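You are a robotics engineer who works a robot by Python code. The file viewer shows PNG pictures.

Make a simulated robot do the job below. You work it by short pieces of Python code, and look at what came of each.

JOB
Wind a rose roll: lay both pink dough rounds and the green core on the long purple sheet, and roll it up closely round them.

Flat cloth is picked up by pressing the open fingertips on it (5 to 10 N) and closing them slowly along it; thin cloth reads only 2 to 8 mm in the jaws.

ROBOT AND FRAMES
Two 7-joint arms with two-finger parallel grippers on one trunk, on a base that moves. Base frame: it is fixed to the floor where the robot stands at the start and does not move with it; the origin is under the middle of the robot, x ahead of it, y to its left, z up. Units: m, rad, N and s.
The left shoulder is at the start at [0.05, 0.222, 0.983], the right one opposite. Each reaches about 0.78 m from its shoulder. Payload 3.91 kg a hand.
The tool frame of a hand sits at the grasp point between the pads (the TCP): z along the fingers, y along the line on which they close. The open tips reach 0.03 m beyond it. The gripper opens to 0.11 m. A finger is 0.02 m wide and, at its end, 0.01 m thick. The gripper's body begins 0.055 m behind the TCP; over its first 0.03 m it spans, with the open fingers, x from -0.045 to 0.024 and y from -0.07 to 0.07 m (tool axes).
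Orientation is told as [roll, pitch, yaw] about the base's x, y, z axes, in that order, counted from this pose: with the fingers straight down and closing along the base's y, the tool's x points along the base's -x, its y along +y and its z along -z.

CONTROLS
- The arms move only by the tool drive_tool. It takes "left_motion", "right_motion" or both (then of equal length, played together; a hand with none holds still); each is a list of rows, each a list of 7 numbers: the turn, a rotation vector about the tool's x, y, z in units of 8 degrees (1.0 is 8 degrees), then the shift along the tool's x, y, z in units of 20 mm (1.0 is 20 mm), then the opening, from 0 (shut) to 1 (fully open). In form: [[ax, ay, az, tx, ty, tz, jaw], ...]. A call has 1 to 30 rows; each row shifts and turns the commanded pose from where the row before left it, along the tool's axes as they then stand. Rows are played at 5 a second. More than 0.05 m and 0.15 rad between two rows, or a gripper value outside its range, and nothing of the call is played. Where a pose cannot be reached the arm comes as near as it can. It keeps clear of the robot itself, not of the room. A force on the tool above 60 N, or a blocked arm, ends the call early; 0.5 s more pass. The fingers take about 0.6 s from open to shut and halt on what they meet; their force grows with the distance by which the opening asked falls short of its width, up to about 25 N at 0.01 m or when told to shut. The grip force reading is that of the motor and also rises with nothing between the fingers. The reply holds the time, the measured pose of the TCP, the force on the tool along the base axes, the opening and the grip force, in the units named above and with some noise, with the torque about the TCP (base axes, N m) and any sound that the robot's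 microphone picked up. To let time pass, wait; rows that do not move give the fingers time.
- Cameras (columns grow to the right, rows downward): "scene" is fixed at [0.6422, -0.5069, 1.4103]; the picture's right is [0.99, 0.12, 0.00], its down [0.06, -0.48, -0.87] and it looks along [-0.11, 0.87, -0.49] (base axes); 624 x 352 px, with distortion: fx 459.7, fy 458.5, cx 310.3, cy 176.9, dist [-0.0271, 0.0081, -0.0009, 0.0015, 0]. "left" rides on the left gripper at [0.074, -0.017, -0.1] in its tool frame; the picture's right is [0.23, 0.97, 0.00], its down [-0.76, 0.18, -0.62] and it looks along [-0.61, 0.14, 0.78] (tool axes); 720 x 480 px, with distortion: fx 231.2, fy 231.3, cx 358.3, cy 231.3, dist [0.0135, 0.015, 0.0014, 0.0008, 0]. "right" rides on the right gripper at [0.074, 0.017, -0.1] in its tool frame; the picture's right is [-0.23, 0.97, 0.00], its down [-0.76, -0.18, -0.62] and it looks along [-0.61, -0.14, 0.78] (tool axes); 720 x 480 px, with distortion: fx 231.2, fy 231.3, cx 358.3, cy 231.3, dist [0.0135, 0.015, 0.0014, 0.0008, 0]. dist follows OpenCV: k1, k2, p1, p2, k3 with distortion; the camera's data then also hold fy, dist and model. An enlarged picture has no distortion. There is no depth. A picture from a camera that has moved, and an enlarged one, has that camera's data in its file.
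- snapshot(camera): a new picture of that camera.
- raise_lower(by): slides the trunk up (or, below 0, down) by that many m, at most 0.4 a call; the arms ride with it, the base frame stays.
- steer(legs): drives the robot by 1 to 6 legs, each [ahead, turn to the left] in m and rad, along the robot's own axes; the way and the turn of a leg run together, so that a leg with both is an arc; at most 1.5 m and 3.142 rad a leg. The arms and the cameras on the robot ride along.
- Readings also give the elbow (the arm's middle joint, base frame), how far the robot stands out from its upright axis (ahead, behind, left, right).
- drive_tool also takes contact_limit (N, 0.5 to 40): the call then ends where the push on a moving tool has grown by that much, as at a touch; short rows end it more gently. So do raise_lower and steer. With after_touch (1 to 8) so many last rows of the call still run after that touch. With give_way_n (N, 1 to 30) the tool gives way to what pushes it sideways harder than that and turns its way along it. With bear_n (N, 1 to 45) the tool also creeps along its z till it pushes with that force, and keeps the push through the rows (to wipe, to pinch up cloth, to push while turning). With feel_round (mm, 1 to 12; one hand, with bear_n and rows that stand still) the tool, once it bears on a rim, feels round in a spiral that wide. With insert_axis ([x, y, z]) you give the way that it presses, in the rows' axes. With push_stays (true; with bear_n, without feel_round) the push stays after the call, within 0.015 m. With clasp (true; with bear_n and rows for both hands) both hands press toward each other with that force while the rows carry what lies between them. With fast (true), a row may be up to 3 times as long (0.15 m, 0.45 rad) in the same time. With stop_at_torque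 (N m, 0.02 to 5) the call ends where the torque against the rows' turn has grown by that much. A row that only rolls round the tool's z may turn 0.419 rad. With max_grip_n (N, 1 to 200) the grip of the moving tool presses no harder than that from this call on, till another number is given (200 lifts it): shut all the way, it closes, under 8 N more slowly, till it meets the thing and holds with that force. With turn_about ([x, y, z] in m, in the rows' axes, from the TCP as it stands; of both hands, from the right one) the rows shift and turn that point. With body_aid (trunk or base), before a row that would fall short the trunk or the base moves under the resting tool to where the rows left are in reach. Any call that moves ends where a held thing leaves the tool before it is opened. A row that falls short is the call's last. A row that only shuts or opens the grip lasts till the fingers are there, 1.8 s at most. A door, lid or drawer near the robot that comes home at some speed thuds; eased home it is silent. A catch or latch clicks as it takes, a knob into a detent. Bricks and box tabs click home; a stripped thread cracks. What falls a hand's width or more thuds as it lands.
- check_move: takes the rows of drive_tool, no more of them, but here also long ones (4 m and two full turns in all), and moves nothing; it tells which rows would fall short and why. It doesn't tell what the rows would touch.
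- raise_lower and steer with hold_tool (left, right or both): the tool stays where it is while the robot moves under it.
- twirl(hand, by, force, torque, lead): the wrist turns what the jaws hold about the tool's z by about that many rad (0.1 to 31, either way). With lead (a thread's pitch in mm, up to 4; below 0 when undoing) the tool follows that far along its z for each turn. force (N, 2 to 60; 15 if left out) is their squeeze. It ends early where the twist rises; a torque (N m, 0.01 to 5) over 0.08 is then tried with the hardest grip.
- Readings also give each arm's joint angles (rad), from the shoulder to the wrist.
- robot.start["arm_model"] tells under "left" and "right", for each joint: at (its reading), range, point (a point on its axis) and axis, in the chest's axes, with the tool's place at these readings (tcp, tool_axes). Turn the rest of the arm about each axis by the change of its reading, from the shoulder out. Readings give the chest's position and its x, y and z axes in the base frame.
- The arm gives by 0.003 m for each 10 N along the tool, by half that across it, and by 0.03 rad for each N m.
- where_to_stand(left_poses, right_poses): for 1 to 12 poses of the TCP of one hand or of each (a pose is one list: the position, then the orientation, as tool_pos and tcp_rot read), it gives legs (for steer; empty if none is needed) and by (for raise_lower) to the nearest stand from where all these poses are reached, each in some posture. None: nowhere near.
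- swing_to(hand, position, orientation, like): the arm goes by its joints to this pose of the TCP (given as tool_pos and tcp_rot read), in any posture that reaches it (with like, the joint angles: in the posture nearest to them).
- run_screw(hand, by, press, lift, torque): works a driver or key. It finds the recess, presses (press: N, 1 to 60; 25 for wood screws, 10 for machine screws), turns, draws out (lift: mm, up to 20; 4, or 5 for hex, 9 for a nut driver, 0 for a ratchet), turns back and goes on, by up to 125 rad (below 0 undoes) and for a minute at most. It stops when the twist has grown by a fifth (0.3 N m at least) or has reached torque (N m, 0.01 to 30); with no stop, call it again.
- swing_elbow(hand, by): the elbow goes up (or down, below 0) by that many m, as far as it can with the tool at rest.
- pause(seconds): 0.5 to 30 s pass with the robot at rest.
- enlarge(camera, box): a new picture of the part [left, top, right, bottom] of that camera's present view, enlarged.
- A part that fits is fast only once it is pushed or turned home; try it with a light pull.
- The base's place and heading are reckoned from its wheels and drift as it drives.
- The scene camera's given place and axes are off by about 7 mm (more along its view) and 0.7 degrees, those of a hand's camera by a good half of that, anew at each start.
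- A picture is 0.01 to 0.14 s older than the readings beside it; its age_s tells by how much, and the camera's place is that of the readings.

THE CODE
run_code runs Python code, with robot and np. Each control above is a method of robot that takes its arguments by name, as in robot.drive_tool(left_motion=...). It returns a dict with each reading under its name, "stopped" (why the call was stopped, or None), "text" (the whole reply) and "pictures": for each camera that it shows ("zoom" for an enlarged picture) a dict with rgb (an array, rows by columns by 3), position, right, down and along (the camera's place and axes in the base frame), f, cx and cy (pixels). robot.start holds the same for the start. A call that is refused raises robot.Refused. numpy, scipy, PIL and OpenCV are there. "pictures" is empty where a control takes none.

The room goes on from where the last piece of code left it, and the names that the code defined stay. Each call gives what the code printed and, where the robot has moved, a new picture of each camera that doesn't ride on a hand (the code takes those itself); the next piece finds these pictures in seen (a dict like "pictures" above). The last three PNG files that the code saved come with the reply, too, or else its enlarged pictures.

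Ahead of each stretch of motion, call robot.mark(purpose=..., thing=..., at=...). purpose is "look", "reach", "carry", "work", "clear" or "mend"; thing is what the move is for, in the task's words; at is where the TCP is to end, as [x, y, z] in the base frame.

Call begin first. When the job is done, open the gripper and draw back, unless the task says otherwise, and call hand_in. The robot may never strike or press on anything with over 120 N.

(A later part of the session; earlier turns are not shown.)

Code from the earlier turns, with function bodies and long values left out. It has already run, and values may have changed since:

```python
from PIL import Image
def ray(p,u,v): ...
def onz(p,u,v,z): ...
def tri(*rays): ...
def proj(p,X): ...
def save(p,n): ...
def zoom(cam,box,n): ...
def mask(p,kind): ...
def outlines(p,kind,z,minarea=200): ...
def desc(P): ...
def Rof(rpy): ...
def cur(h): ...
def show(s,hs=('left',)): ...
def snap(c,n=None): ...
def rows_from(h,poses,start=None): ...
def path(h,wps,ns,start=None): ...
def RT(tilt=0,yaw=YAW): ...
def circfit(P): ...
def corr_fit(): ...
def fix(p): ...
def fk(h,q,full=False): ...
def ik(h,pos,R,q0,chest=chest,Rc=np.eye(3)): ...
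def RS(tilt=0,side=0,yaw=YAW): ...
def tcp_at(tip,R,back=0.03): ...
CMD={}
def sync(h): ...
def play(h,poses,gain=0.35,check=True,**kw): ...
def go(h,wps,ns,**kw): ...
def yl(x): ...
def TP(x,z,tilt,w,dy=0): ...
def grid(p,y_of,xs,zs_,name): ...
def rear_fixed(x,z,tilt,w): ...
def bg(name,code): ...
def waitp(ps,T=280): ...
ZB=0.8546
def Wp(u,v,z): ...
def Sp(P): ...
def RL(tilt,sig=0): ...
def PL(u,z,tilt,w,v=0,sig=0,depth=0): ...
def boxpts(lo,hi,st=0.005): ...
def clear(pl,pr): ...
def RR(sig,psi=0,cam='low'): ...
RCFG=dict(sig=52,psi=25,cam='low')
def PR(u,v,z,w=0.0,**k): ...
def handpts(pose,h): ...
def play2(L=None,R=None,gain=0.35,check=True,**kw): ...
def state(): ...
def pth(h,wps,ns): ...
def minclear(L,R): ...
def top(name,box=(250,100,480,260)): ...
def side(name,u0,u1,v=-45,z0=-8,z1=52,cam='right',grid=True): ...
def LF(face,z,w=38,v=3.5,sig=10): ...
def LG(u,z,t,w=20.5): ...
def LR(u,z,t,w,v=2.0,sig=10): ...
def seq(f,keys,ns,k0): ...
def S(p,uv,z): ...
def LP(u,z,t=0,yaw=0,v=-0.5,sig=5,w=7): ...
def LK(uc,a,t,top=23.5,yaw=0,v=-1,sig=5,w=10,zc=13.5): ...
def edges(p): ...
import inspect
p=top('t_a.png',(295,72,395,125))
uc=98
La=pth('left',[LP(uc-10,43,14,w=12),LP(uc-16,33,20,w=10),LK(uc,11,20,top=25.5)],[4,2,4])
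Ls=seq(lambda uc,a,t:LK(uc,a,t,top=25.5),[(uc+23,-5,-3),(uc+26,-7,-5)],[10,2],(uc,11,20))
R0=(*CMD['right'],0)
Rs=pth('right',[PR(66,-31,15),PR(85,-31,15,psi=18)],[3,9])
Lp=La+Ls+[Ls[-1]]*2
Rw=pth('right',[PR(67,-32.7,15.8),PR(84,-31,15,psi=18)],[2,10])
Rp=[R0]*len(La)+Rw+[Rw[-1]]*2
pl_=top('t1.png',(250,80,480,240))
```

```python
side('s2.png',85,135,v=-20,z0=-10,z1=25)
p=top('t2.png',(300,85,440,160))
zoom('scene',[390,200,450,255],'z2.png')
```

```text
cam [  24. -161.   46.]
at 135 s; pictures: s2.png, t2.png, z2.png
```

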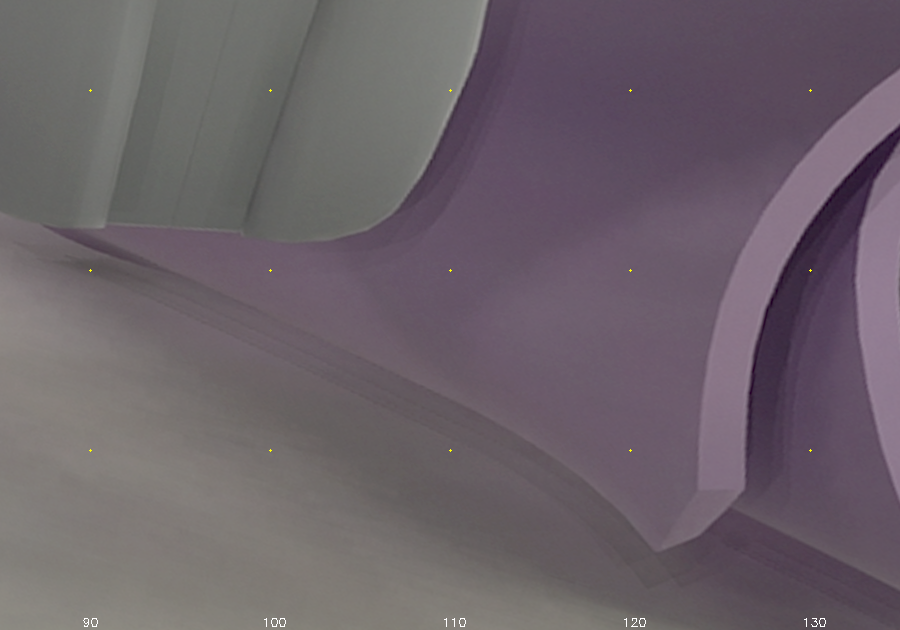

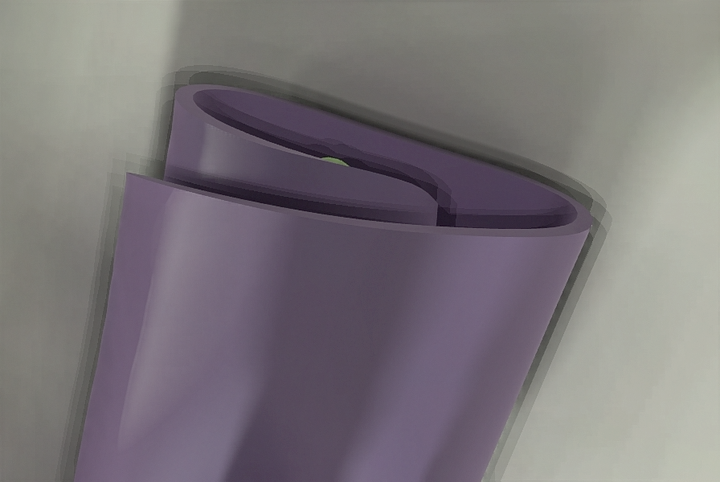

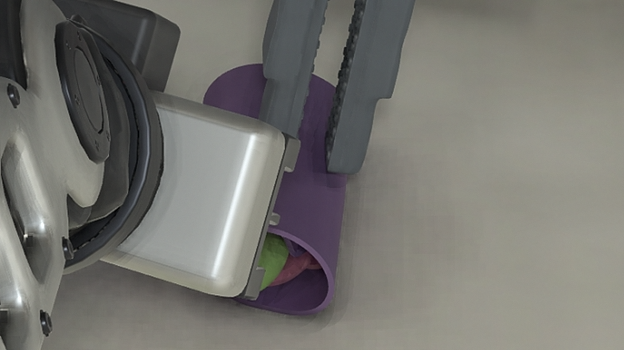

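```python
robot.mark(purpose='work',thing='purple roll (hold it on its seam to settle)',at=[float(x) for x in CMD['left'][0]])
r=robot.pause(seconds=8); print(r['clock'], r['text'][:400])
k0=(132.0,23.0,-5)
print(Sp(LK(124,-7,-5,top=25.5)[0]+LK(124,-7,-5,top=25.5)[1][:,2]*0.03))
robot.mark(purpose='clear',thing='purple roll (ease the pad off)',at=[float(x) for x in LP(132,31,-5,v=-1,w=10)[0]])
Lp=pth('left',[LP(132.2,31,-5,v=-1,w=10)],[10]); Lp+= [Lp[-1]]*2
play2(Lp,None)
side('s1.png',80,170); pl_=top('t1.png',(250,80,480,240)); edges(pl_)
```

```text
142.7 clock: 142.7
left_tool_pos: [0.7645, 0.2537, 0.9076]
left_tcp_rot: [-0.086, -0.09, -1.631]
left_ft_force: [-0.6, -0.1, 1.7]
left_mean force: [-0.49, 0.04, 1.61]
left_wrist_torque: [0.03, 0.0, -0.01]
left_width: 0.01
left_gripper_force: 0.1
left_joint angles: [-0.983, 2.519, 0.925, 1.26, 2.217, -1.524, -1.185]
left_elbow: [0.5167, 0.3813, 1.115]
right_tool_pos: [0.7062, 0.209, 0.8943]
right_tcp_rot
[132.0192318   -1.          24.84424618]
t 145.2 stopped None
left tip uvz [133.7  -1.1  30.3] w 0.0096 g 0.0 F [-0.3, 0.7, 0.9] mean [-0.3, 0.07, 0.45]
right tip uvz [ 85.9 -30.6  13.6] w 0.0001 g 17.1 F [-0.1, -1.4, 0.0] mean [-0.02, 0.38, 0.37]
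cam [  24. -161.   46.]
[(35, np.float64(99.5), np.float64(143.1)), (20, np.float64(99.0), np.float64(141.7)), (5, np.float64(98.1), np.float64(142.6)), (-10, np.float64(97.9), np.float64(141.7)), (-25, np.float64(97.8), np.float64(140.4)), (-40, np.float64(97.4), np.float64(112.9))]
[]
at 145 s; pictures: scene, s1.png, t1.png
```

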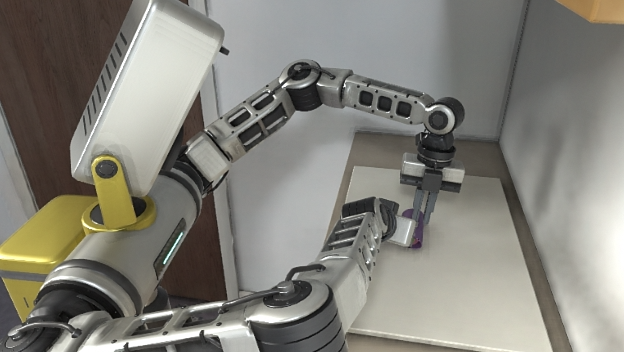

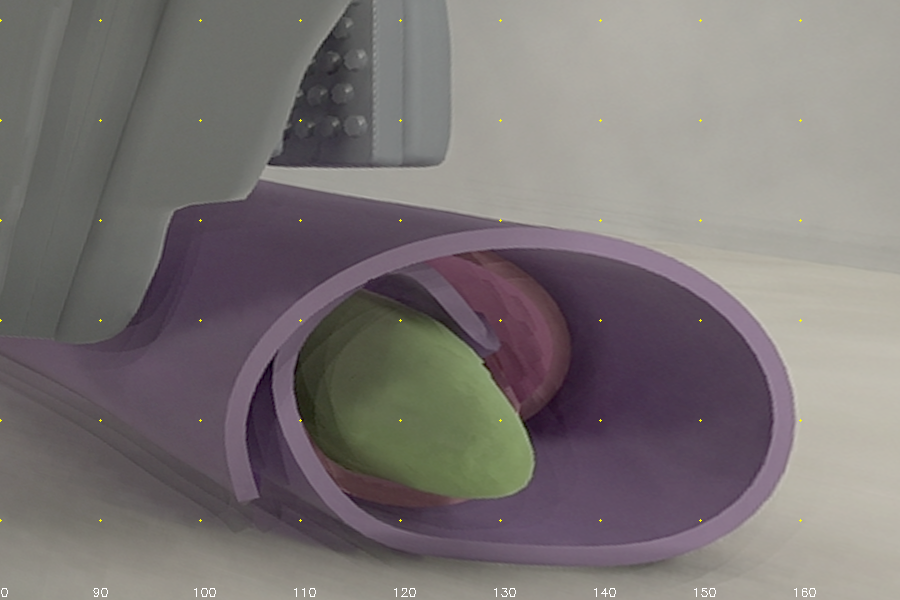

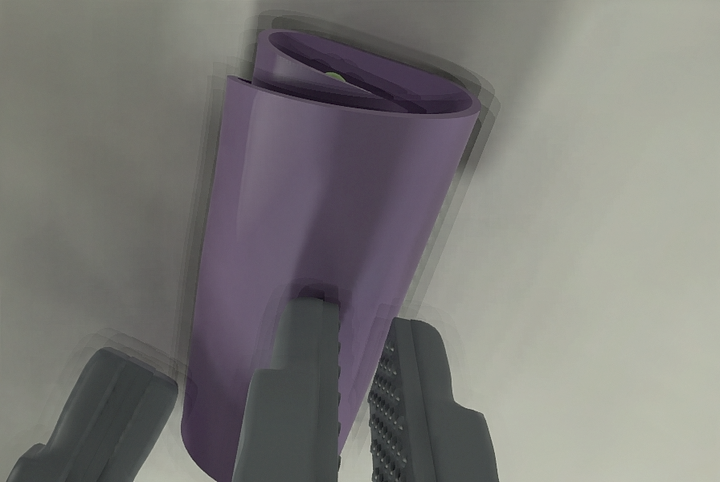

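```python
p=top('t2.png',(290,180,380,240))
p=robot.enlarge(camera='left',box=[285,150,405,230])['pictures']['zoom']; Image.fromarray((255*(p['rgb']/255.)**0.6).astype(np.uint8)).save('t3.png')
zoom('scene',[395,200,440,245],'z2.png')
```

```text
at 145 s; pictures: t2.png, t3.png, z2.png
```

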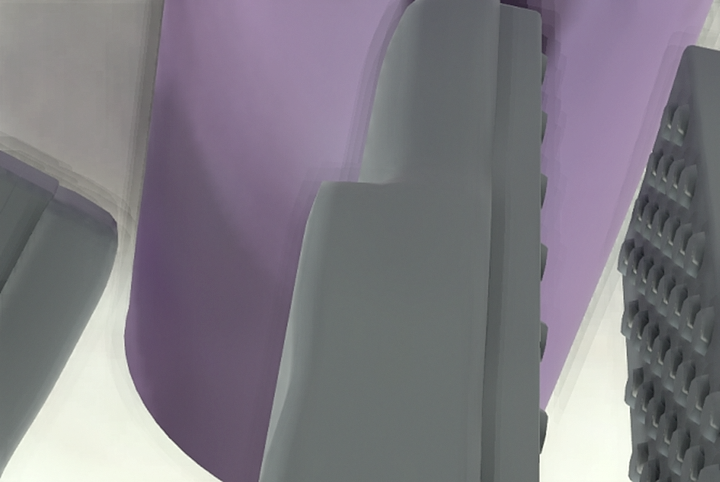

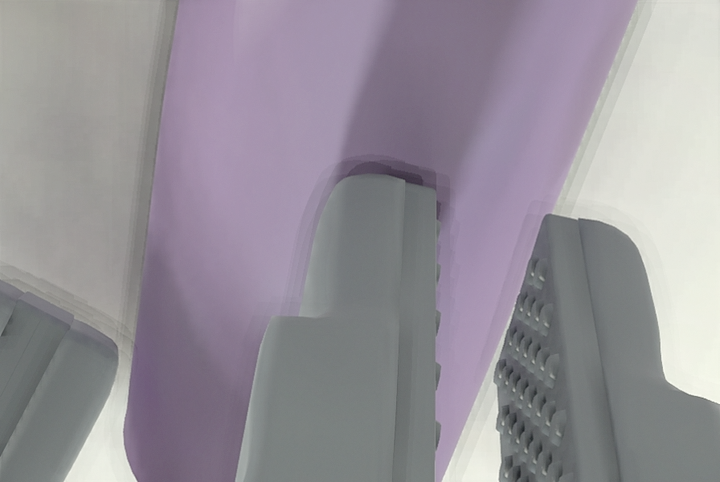

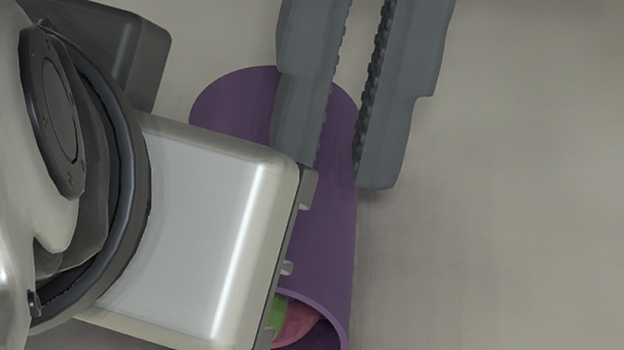

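```python
tg=LP(132.5,48,-3,v=-1,w=14)
robot.mark(purpose='clear',thing='purple roll (lift the pad off)',at=[float(x) for x in tg[0]])
Lp=pth('left',[LP(132.3,35,-5,v=-1,w=10),tg],[5,5]); Lp+=[Lp[-1]]*2
play2(Lp,None)
side('s1.png',80,170); pl_=top('t1.png',(250,80,480,240)); edges(pl_)
p=top('t2.png',(290,160,380,220))
```

```text
t 147.7 stopped None
left tip uvz [133.2  -1.7  48.3] w 0.0137 g 0.1 F [0.2, 0.3, -0.6] mean [-0.23, 0.23, 0.2]
right tip uvz [ 85.9 -30.6  13.6] w 0.0001 g 17.3 F [0.2, 0.0, 0.3] mean [0.09, 0.22, 0.76]
cam [  24. -161.   46.]
[(35, np.float64(118.1), np.float64(145.2)), (20, np.float64(113.9), np.float64(144.2)), (5, np.float64(126.0), np.float64(143.3)), (-10, np.float64(127.1), np.float64(142.3)), (-25, np.float64(134.0), np.float64(141.9)), (-40, np.float64(137.3), np.float64(141.1))]
[(35, np.float64(100.7), np.float64(105.4)), (20, np.float64(100.4), np.float64(105.0)), (5, np.float64(99.5), np.float64(116.8)), (-10, np.float64(99.1), np.float64(113.5)), (-25, np.float64(98.7), np.float64(115.3)), (-40, np.float64(98.4), np.float64(110.5))]
at 148 s; pictures: scene, s1.png, t1.png, t2.png
```

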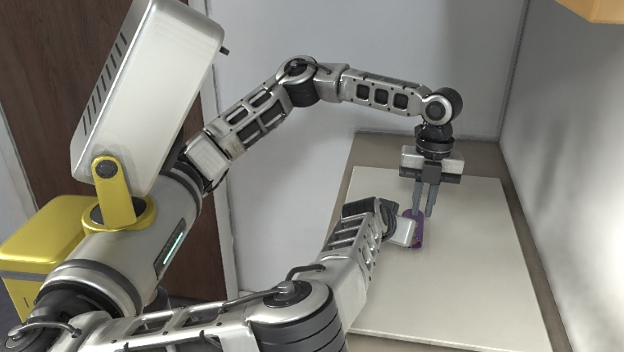

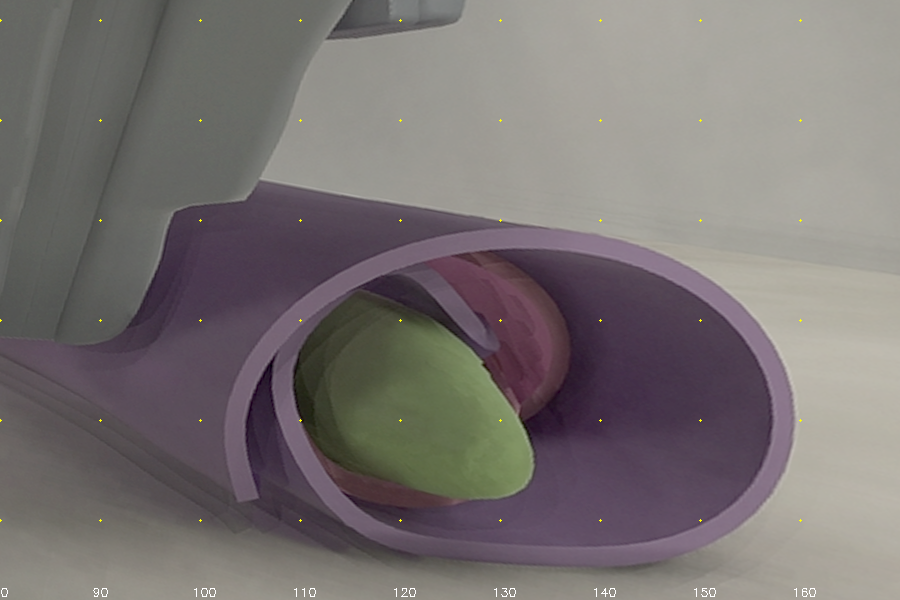

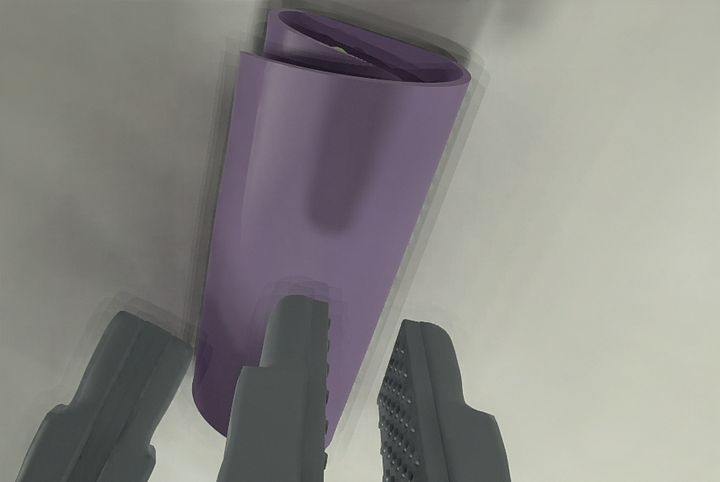

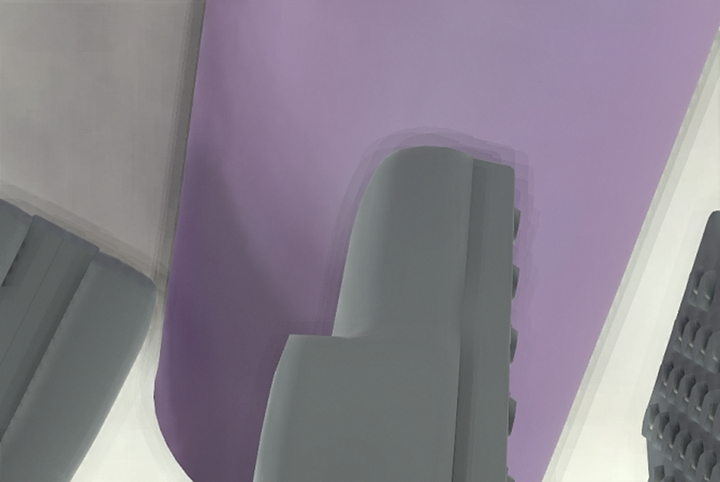

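```python
tg=PR(75,-34,16,psi=18)
robot.mark(purpose='clear',thing='purple roll (draw the guard finger back)',at=[float(x) for x in tg[0]])
Rp=pth('right',[tg],[6]); Rp+=[Rp[-1]]*2
play2(None,Rp)
side('s1.png',80,170); pl_=top('t1.png',(250,80,480,240)); edges(pl_)
zoom('scene',[395,200,440,255],'z2.png')
```

```text
t 149.4 stopped None
left tip uvz [133.   -1.7  48. ] w 0.0137 g 0.0 F [0.4, 0.2, 0.4] mean [-0.07, -0.12, 0.13]
right tip uvz [ 74.3 -32.4  15.5] w 0.0001 g 16.9 F [0.8, -1.1, 0.1] mean [-0.07, -0.01, -0.18]
cam [  14. -163.   47.]
[(35, np.float64(100.7), np.float64(145.1)), (20, np.float64(100.2), np.float64(143.6)), (5, np.float64(99.7), np.float64(143.6)), (-10, np.float64(99.2), np.float64(142.8)), (-25, np.float64(99.0), np.float64(141.7)), (-40, np.float64(99.2), np.float64(141.1))]
[]
at 149 s; pictures: scene, s1.png, t1.png, z2.png
```

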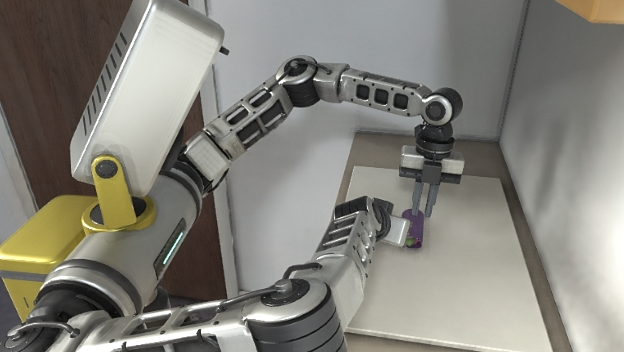

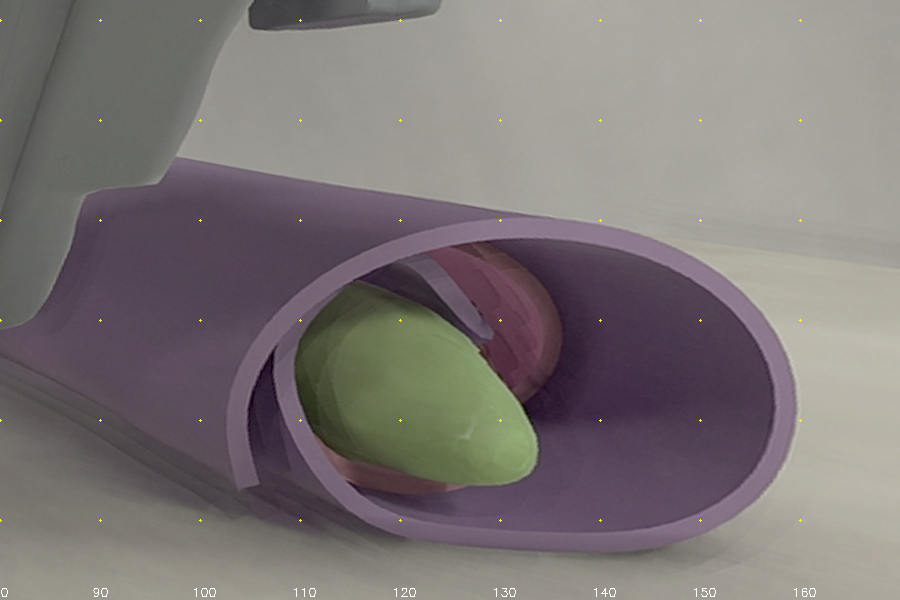

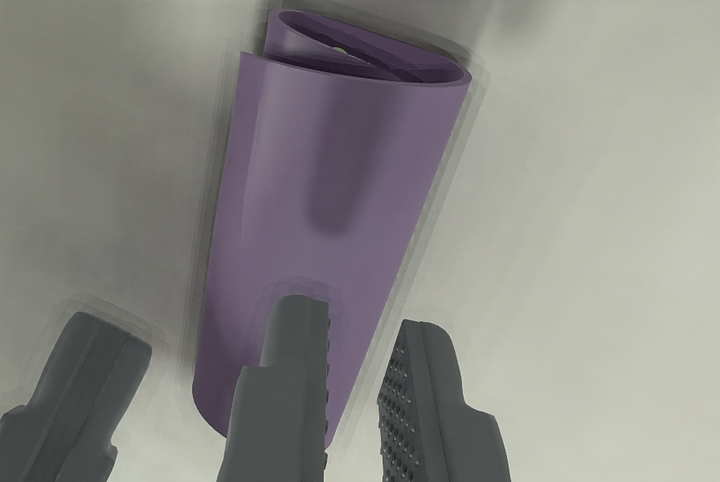

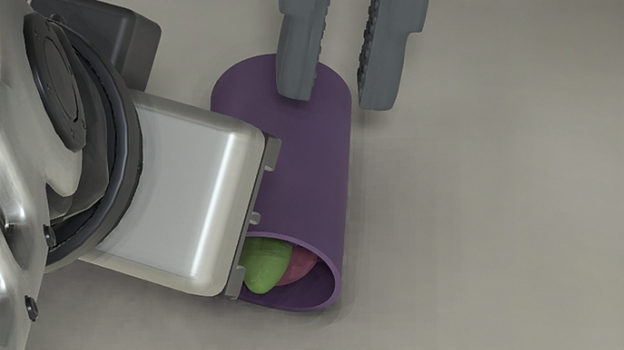

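```python
a=np.array(Image.open('s1.png')).astype(float)
r=robot.pause(seconds=10)
side('s3.png',80,170); pl_=top('t3.png',(250,80,480,240)); edges(pl_)
b=np.array(Image.open('s3.png')).astype(float)
Image.fromarray(np.clip(128+2*(b-a),0,255).astype(np.uint8)).save('d.png')
print(r['clock'])
for h in('left','right'):
    print(h,r[h+'_tool_pos'],r[h+'_tcp_rot'],r[h+'_joint angles'],r[h+'_elbow'])
print(RCFG)
```

```text
cam [  14. -163.   47.]
[(35, np.float64(100.7), np.float64(145.2)), (20, np.float64(100.2), np.float64(144.2)), (5, np.float64(99.6), np.float64(143.6)), (-10, np.float64(99.2), np.float64(142.1)), (-25, np.float64(99.0), np.float64(141.7)), (-40, np.float64(98.7), np.float64(141.3))]
[]
159.4
left [0.7639, 0.2536, 0.9325] [-0.057, -0.082, -1.633] [-0.935, 2.515, 0.934, 1.262, 2.215, -1.546, -1.178] [0.5095, 0.3827, 1.1244]
right [0.6947, 0.2082, 0.8961] [-0.001, -0.925, 1.185] [1.873, 0.021, -1.82, 1.548, -1.724, 0.485, -2.559] [0.5846, -0.2116, 1.0672]
{'sig': 53, 'psi': 15, 'cam': 'low'}
at 159 s; pictures: scene, s3.png, t3.png, d.png
```

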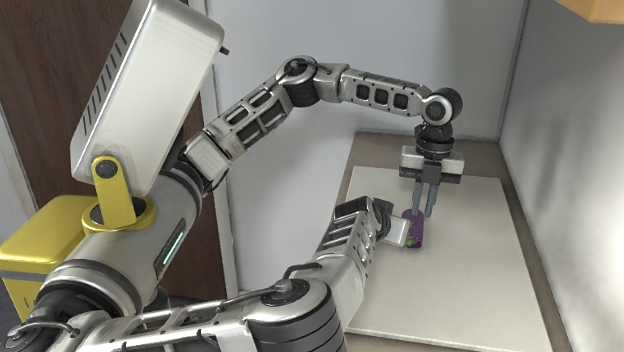

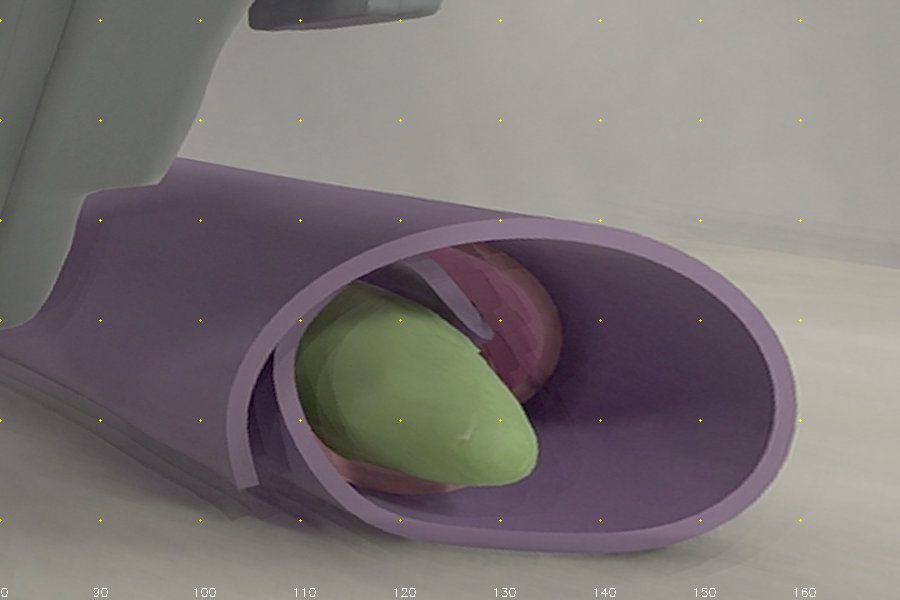

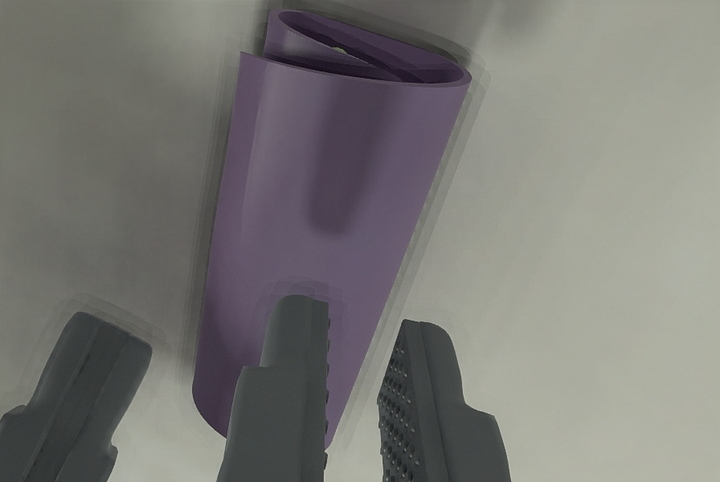

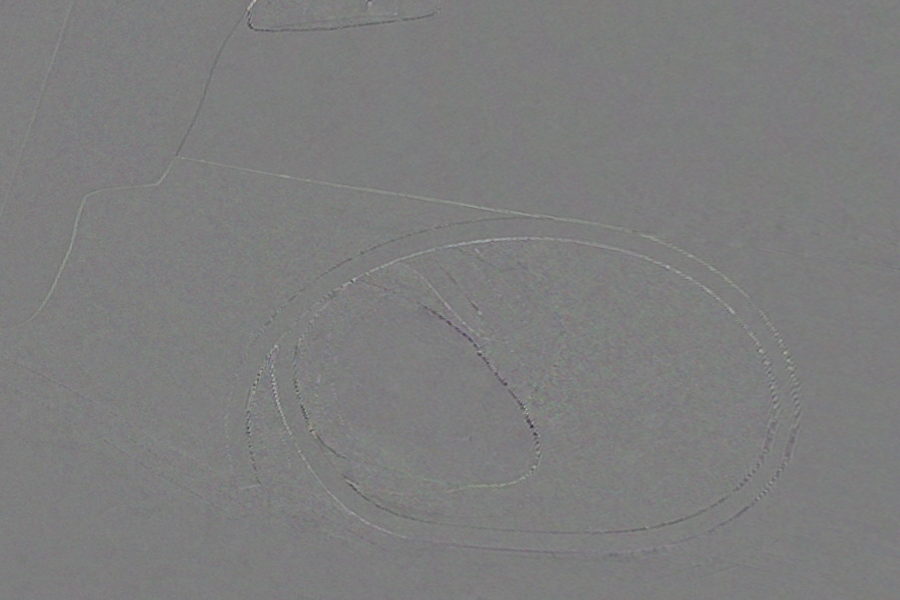

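```python
Rt=PR(10,-210,130,w=0.09,psi=20,sig=48)
Lt=LP(50,60,150,0,v=70,w=90) if False else LP(55,150,0,v=70,w=90)
Rp=pth('right',[PR(62,-68,48,w=0.0,psi=18),Rt],[3,8])
Lp=pth('left',[LP(126,82,-2,v=8,w=25),Lt],[3,8])
print(minclear(Lp,Rp))
for P,h in((Lp,'left'),(Rp,'right')):
    print(h,[int(round(1e3*(handpts(q,h)[0][:,2].min()-ZB))) for q in P])
robot.mark(purpose='clear',thing='rose roll (both hands draw back)',at=[float(x) for x in Lt[0]])
play2(Lp,Rp)
zoom('scene',[385,200,440,258],'z2.png')
side('s3.png',80,170,v=-55)
```

```text
[ 42.  62.  24. 139.]
left [58, 70, 80, 90, 100, 109, 118, 126, 135, 142, 149]
right [27, 37, 48, 58, 69, 79, 89, 100, 110, 120, 130]
t 162.1 stopped None
left tip uvz [ 54.4  69.7 149.5] w 0.0898 g 0.1 F [0.5, 0.1, 0.1] mean None
right tip uvz [  11.6 -210.3  128.7] w 0.0901 g 0.1 F [0.3, -0.6, 0.8] mean None
cam [ -53. -336.  174.]
at 162 s; pictures: scene, z2.png, s3.png
```

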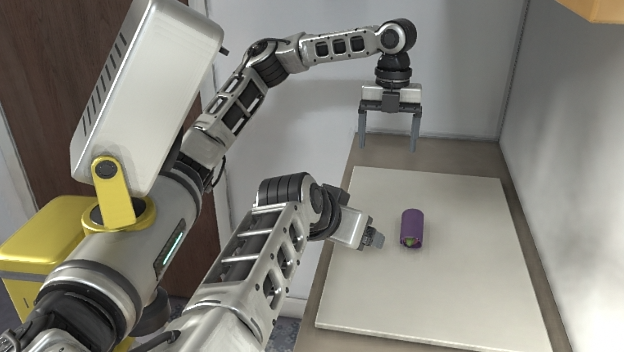

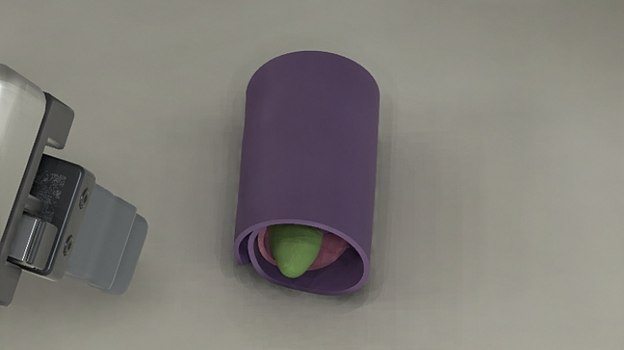

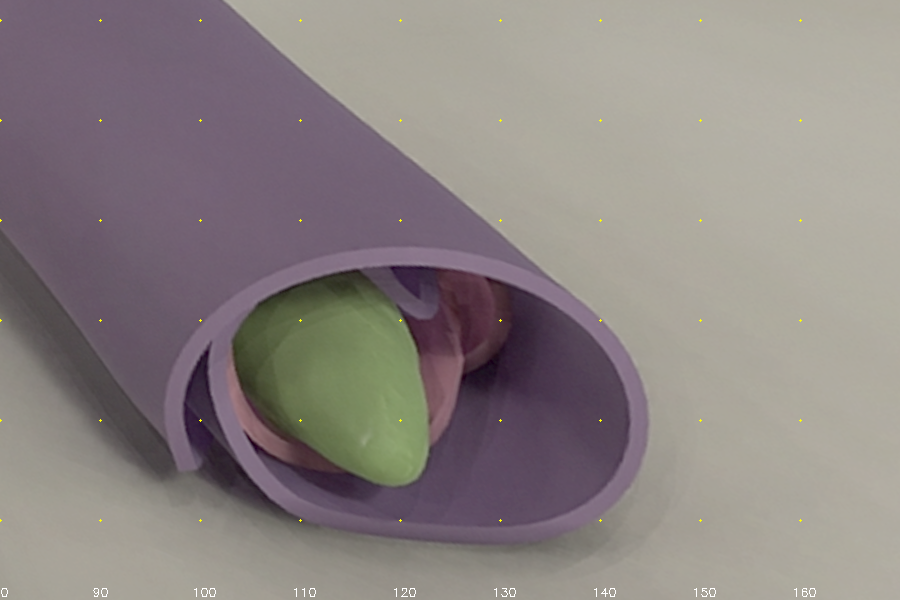

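```python
full=snap('left')
cs=proj(full,np.array([Wp(u,v,z) for u in(80,165) for v in(-70,70) for z in(0,35)]))
lo=np.maximum(cs.min(0),0); hi=np.minimum(cs.max(0),[719,479])
pl_=top('t3.png',(int(lo[0]),int(lo[1]),int(hi[0]),int(hi[1]))); edges(pl_)
```

```text
[(35, np.float64(126.6), np.float64(145.1)), (20, np.float64(126.9), np.float64(144.6)), (5, np.float64(128.2), np.float64(143.3)), (-10, np.float64(129.9), np.float64(142.4)), (-25, np.float64(128.9), np.float64(142.4)), (-40, np.float64(131.5), np.float64(141.3))]
[(35, np.float64(101.3), np.float64(107.9)), (20, np.float64(101.1), np.float64(107.4)), (5, np.float64(100.7), np.float64(115.0)), (-10, np.float64(100.9), np.float64(111.5)), (-25, np.float64(100.0), np.float64(109.8))]
[]
at 162 s; pictures: t3.png
```

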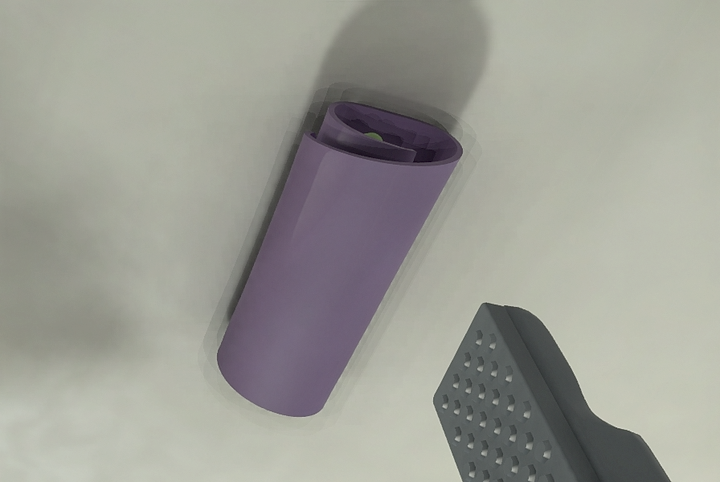

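Request:
hand_in()

```text
Handed in.
```

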